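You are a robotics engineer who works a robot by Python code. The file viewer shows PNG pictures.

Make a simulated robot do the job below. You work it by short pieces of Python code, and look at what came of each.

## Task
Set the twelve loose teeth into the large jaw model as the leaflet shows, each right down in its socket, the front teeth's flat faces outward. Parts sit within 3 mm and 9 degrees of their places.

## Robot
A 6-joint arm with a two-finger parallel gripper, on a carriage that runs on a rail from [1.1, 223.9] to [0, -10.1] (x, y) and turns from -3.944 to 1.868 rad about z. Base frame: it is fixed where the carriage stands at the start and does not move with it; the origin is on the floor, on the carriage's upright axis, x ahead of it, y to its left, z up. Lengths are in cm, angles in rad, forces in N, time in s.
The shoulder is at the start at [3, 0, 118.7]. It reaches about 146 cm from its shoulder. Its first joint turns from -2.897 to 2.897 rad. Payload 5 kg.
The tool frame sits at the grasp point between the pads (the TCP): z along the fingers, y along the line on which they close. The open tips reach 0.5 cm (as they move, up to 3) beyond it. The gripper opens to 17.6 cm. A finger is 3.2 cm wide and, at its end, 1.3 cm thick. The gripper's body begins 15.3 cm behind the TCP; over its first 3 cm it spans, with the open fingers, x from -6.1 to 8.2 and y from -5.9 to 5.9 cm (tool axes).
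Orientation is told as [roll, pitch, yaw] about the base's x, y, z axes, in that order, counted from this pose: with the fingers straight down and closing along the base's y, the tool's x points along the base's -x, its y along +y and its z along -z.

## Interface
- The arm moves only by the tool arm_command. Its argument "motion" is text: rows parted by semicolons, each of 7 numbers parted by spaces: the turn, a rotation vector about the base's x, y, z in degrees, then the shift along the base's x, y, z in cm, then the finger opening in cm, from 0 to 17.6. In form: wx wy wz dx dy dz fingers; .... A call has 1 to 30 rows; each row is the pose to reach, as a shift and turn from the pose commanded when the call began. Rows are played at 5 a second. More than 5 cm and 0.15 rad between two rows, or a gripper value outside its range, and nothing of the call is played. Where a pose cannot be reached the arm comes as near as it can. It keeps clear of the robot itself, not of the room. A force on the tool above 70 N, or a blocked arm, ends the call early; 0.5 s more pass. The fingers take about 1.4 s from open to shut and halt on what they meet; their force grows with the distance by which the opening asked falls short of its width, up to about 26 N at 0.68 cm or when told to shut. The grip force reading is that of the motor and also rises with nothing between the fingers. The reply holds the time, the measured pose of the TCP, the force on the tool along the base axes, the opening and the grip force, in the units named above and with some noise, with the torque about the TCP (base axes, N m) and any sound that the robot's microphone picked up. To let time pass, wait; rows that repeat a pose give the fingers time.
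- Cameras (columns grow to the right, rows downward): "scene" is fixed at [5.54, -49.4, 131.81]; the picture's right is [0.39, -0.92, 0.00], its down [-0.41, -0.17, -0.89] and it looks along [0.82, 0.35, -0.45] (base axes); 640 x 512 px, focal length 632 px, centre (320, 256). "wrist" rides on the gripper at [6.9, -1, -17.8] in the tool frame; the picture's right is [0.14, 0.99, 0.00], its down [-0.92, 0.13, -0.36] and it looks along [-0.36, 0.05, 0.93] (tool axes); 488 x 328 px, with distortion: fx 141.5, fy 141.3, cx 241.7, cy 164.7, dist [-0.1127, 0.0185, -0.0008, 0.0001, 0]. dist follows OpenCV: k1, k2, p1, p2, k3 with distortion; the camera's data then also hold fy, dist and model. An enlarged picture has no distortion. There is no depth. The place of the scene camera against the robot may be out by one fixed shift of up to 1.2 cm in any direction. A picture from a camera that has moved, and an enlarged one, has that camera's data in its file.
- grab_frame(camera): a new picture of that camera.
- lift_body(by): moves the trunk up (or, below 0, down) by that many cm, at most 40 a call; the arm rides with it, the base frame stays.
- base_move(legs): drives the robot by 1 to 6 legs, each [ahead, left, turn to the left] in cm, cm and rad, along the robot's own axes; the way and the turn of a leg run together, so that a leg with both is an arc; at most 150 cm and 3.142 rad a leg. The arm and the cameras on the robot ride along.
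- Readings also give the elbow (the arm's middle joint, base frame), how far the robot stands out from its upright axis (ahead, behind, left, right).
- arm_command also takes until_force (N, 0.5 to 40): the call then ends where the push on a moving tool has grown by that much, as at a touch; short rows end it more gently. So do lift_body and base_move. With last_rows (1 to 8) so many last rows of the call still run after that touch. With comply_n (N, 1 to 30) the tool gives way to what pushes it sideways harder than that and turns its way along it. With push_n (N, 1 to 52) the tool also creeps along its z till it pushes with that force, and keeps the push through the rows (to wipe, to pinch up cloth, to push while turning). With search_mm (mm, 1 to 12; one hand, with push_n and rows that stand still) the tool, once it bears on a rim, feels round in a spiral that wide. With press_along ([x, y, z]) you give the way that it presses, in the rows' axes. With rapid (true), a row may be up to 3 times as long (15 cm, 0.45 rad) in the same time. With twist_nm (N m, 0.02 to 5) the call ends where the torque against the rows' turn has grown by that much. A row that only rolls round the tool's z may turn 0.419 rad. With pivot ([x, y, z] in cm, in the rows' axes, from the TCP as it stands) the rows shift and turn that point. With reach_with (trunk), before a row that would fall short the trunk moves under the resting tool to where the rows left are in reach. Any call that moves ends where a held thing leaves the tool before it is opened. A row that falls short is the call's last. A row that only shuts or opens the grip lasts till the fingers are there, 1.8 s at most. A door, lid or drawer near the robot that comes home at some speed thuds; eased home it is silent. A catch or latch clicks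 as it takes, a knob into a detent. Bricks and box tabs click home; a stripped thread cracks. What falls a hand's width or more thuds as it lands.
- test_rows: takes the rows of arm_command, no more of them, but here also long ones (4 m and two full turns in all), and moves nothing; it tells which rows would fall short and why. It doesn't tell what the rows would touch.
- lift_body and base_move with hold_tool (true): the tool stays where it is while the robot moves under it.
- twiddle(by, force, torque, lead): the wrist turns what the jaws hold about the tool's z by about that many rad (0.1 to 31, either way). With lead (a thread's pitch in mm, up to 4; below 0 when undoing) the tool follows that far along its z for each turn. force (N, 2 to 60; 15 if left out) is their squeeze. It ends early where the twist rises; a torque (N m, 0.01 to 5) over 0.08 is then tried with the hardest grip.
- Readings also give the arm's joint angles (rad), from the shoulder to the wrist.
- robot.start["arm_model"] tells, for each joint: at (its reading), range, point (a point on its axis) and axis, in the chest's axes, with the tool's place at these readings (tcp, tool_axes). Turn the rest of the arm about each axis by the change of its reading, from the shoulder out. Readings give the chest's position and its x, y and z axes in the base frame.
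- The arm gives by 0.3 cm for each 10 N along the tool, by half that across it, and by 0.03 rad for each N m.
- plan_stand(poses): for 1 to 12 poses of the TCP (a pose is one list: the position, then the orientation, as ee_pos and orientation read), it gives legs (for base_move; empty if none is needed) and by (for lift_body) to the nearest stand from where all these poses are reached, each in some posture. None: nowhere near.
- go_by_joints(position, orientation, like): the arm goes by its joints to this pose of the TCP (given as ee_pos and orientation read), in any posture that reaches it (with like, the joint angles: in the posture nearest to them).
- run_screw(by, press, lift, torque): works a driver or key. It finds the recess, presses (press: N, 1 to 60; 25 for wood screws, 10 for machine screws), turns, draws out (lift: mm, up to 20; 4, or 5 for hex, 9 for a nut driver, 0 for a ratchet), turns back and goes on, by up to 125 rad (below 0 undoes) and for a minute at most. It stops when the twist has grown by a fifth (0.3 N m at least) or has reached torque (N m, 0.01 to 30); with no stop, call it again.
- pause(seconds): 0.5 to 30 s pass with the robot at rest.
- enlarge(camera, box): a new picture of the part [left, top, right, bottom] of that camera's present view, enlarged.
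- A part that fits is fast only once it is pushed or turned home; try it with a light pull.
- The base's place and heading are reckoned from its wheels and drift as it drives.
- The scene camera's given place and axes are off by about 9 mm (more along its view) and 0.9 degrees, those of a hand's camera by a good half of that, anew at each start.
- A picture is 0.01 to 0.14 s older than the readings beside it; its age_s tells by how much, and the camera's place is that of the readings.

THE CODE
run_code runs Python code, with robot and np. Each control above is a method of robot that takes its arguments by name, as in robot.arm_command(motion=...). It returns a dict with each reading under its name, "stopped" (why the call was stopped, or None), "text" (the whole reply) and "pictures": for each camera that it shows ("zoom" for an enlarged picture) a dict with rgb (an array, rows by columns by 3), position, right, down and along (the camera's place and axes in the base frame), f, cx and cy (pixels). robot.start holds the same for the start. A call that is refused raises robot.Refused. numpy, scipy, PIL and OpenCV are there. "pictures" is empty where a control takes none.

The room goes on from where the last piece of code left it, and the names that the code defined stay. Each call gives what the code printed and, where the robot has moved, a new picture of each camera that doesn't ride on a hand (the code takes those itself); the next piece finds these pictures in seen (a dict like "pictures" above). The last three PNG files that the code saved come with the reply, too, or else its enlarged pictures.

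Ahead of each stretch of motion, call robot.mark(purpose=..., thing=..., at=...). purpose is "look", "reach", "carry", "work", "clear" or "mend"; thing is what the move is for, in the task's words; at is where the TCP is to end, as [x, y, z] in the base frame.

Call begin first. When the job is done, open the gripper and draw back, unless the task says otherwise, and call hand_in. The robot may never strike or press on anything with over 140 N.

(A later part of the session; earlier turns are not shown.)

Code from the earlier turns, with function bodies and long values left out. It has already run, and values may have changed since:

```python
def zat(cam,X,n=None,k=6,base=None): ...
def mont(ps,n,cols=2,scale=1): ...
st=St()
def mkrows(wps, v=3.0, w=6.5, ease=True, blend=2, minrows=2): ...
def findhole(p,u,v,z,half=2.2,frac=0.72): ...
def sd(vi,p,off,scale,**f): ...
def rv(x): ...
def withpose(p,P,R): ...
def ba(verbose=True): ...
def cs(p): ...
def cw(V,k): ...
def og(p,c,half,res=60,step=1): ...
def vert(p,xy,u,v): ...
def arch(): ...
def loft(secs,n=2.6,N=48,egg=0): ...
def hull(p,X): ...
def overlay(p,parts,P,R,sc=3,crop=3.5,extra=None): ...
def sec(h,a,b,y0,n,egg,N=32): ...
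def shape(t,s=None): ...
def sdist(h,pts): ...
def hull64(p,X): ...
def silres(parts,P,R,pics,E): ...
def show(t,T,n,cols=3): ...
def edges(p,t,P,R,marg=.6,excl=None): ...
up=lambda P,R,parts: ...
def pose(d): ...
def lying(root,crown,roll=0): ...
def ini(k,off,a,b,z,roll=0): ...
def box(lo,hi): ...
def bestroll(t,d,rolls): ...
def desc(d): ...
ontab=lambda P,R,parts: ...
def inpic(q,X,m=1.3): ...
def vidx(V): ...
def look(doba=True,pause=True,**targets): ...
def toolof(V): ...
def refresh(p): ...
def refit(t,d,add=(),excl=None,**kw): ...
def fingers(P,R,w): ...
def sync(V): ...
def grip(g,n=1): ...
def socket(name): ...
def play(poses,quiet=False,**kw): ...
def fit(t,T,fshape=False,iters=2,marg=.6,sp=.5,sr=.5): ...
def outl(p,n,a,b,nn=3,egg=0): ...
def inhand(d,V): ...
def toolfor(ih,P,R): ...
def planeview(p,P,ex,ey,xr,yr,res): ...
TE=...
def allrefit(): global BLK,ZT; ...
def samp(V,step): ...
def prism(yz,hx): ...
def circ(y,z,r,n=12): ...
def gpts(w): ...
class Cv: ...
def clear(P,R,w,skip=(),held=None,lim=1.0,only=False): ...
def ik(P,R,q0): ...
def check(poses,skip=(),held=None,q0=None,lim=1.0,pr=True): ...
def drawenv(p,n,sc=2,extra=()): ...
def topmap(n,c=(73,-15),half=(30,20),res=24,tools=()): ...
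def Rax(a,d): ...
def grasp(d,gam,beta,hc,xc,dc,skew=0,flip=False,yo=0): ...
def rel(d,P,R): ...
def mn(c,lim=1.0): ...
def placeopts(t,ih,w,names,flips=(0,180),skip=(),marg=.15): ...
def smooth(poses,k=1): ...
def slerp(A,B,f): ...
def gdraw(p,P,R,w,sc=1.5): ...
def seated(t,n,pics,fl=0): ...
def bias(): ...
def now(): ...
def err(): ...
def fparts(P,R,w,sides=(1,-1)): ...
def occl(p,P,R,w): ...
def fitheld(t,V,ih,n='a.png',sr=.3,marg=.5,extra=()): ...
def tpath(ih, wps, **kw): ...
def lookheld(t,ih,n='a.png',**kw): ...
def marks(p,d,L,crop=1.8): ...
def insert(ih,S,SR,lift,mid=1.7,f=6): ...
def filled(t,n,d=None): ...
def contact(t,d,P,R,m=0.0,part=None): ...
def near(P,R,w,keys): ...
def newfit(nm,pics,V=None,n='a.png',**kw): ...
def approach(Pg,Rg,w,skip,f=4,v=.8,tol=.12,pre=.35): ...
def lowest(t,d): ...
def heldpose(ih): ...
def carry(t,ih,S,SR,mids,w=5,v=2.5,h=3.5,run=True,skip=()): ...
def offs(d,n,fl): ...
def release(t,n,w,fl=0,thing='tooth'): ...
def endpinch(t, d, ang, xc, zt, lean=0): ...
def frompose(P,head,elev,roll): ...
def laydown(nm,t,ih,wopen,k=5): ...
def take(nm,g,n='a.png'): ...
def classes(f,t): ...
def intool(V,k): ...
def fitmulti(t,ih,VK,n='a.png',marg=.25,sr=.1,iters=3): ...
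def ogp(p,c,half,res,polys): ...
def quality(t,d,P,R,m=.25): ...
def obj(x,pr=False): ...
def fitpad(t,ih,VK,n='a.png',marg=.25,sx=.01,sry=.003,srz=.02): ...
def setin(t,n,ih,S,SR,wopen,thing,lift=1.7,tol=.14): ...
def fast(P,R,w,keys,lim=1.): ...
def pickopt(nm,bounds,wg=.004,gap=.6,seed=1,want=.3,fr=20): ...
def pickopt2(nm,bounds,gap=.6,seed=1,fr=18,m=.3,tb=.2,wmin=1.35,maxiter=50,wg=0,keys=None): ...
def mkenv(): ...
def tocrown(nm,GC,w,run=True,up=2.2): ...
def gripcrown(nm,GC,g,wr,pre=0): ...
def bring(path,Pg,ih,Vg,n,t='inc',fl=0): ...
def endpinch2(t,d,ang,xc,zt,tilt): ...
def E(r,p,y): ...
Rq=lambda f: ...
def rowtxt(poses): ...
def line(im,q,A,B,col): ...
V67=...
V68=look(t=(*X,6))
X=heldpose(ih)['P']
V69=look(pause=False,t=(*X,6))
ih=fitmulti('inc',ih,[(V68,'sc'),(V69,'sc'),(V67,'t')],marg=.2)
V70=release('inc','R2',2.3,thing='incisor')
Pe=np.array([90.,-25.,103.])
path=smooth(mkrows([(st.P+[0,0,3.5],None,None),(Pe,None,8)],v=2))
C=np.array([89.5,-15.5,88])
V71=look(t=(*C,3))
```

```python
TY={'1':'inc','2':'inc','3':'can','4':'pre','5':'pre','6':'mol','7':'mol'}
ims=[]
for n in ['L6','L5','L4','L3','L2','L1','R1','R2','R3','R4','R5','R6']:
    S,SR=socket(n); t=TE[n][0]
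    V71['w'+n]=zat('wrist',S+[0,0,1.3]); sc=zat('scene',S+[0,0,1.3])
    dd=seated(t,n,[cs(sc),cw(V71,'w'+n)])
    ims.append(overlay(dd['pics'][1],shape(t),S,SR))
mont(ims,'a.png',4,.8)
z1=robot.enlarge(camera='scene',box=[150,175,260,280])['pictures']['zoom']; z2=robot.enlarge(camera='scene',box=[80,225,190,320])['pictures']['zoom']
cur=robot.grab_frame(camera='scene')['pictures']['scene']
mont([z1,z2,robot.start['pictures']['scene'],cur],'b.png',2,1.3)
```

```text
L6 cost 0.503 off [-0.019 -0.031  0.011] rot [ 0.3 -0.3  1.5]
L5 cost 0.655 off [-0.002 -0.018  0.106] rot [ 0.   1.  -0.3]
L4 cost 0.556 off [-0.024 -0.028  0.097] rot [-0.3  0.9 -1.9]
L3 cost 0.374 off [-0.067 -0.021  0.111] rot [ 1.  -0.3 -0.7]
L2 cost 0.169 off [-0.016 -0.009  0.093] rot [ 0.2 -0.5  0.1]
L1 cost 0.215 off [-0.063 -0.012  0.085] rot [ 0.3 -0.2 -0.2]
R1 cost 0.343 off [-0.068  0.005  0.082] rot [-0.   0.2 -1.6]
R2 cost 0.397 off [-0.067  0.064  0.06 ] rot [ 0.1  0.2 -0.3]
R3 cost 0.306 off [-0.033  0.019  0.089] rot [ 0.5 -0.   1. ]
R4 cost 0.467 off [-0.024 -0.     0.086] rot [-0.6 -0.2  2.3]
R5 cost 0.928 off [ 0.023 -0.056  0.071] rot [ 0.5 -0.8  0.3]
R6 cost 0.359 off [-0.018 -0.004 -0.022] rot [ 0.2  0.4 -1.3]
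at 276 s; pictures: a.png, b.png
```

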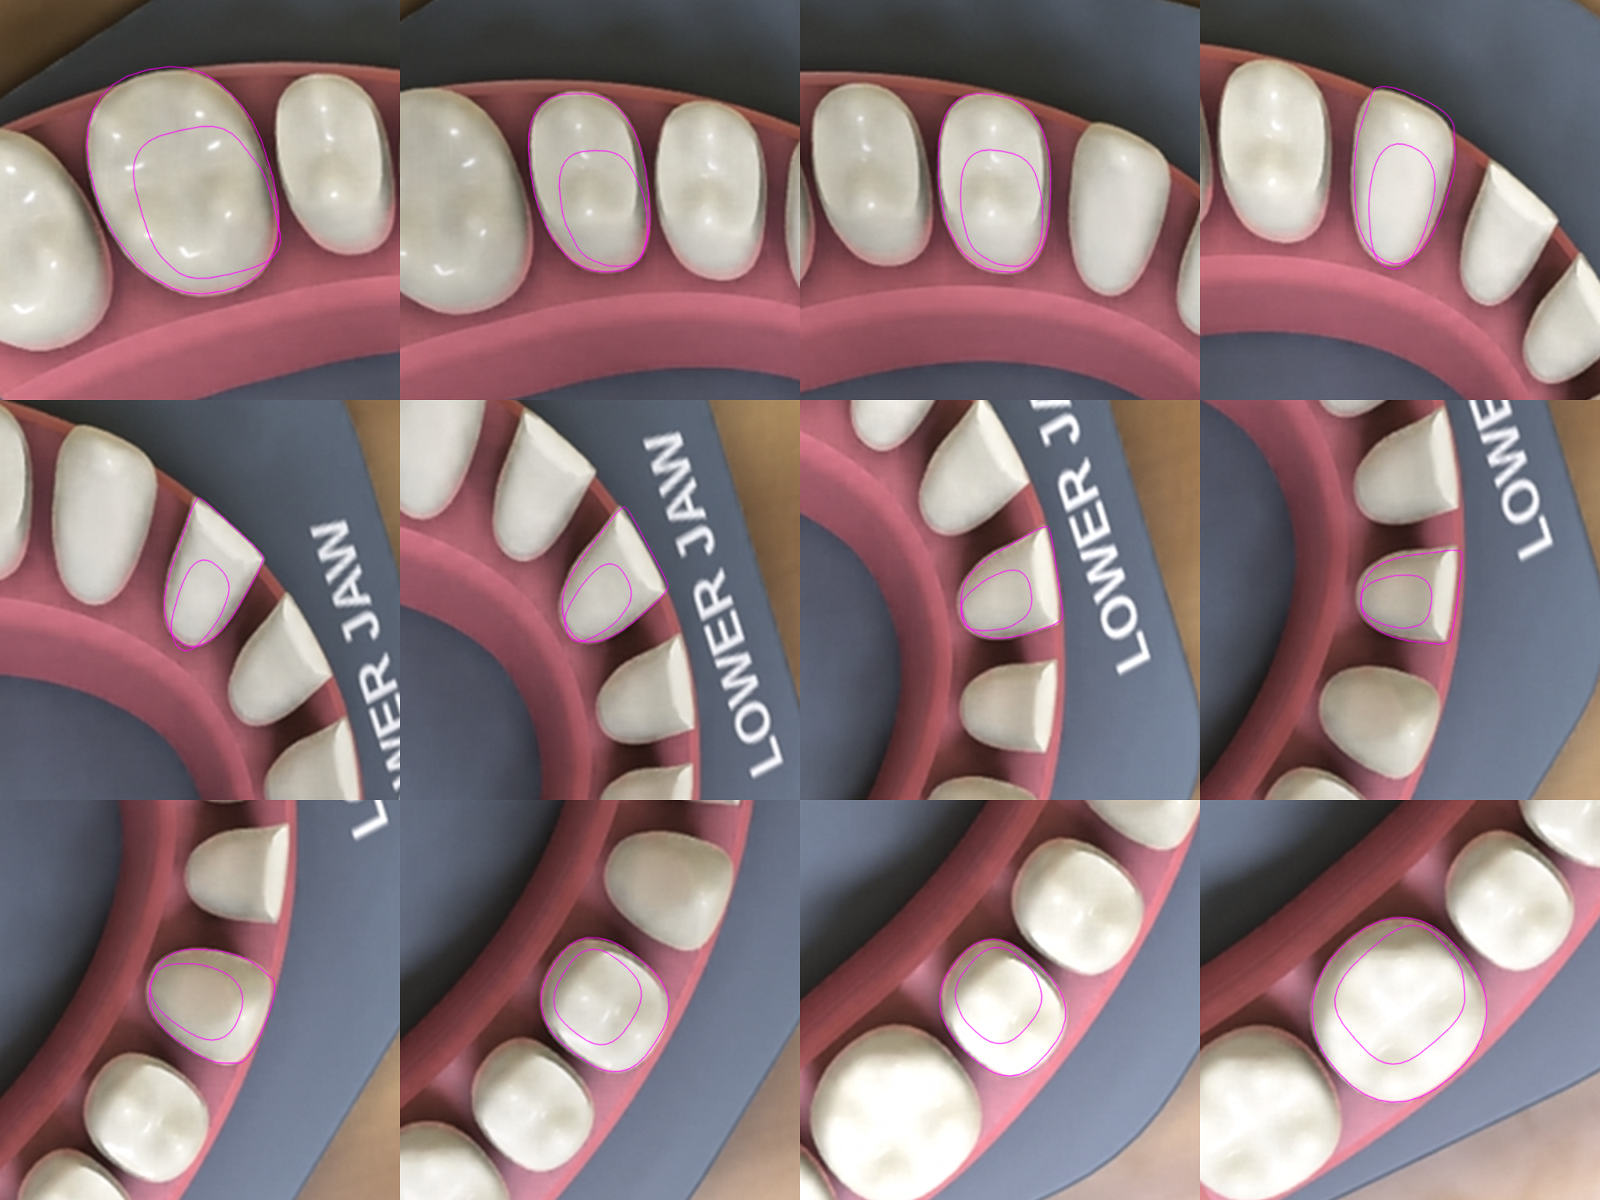

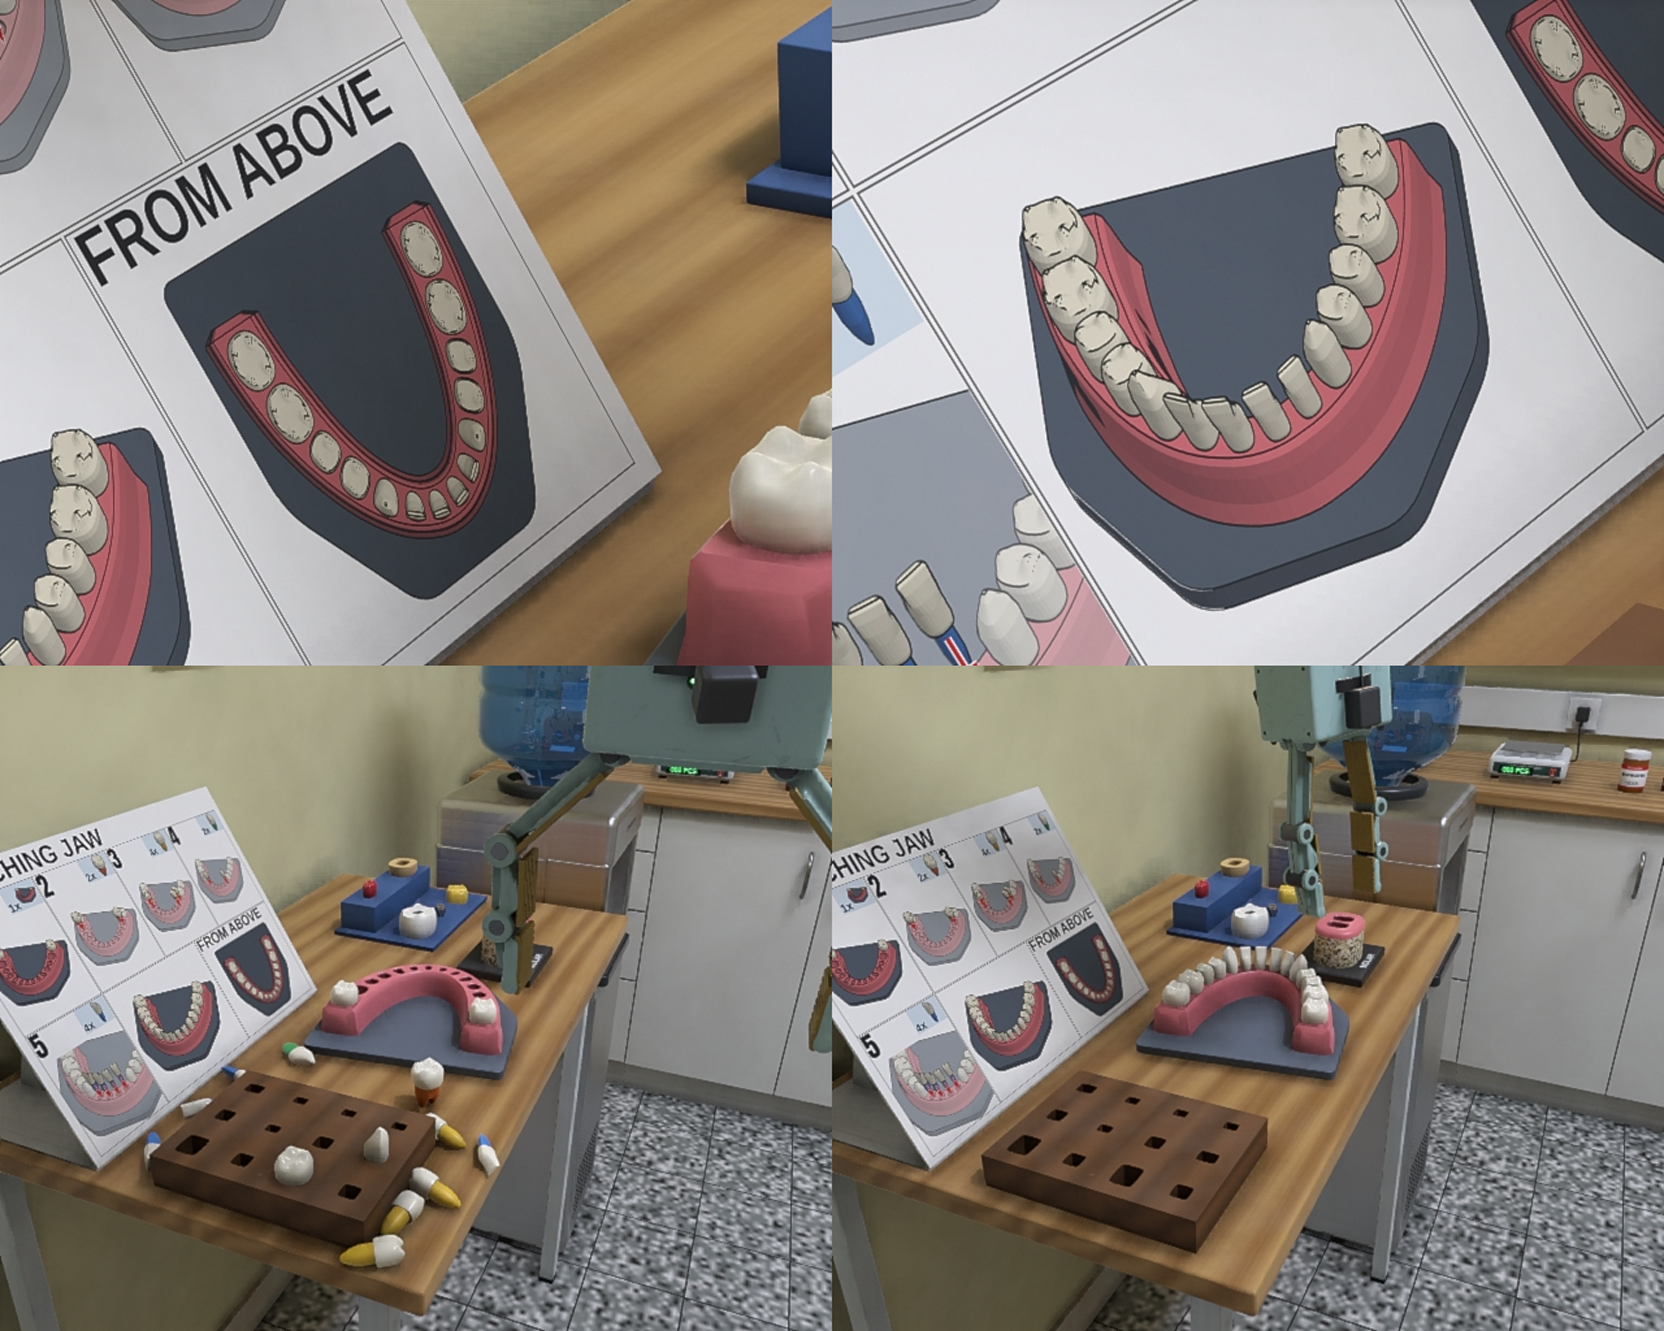

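Request:
hand_in()

```text
Handed in.
```

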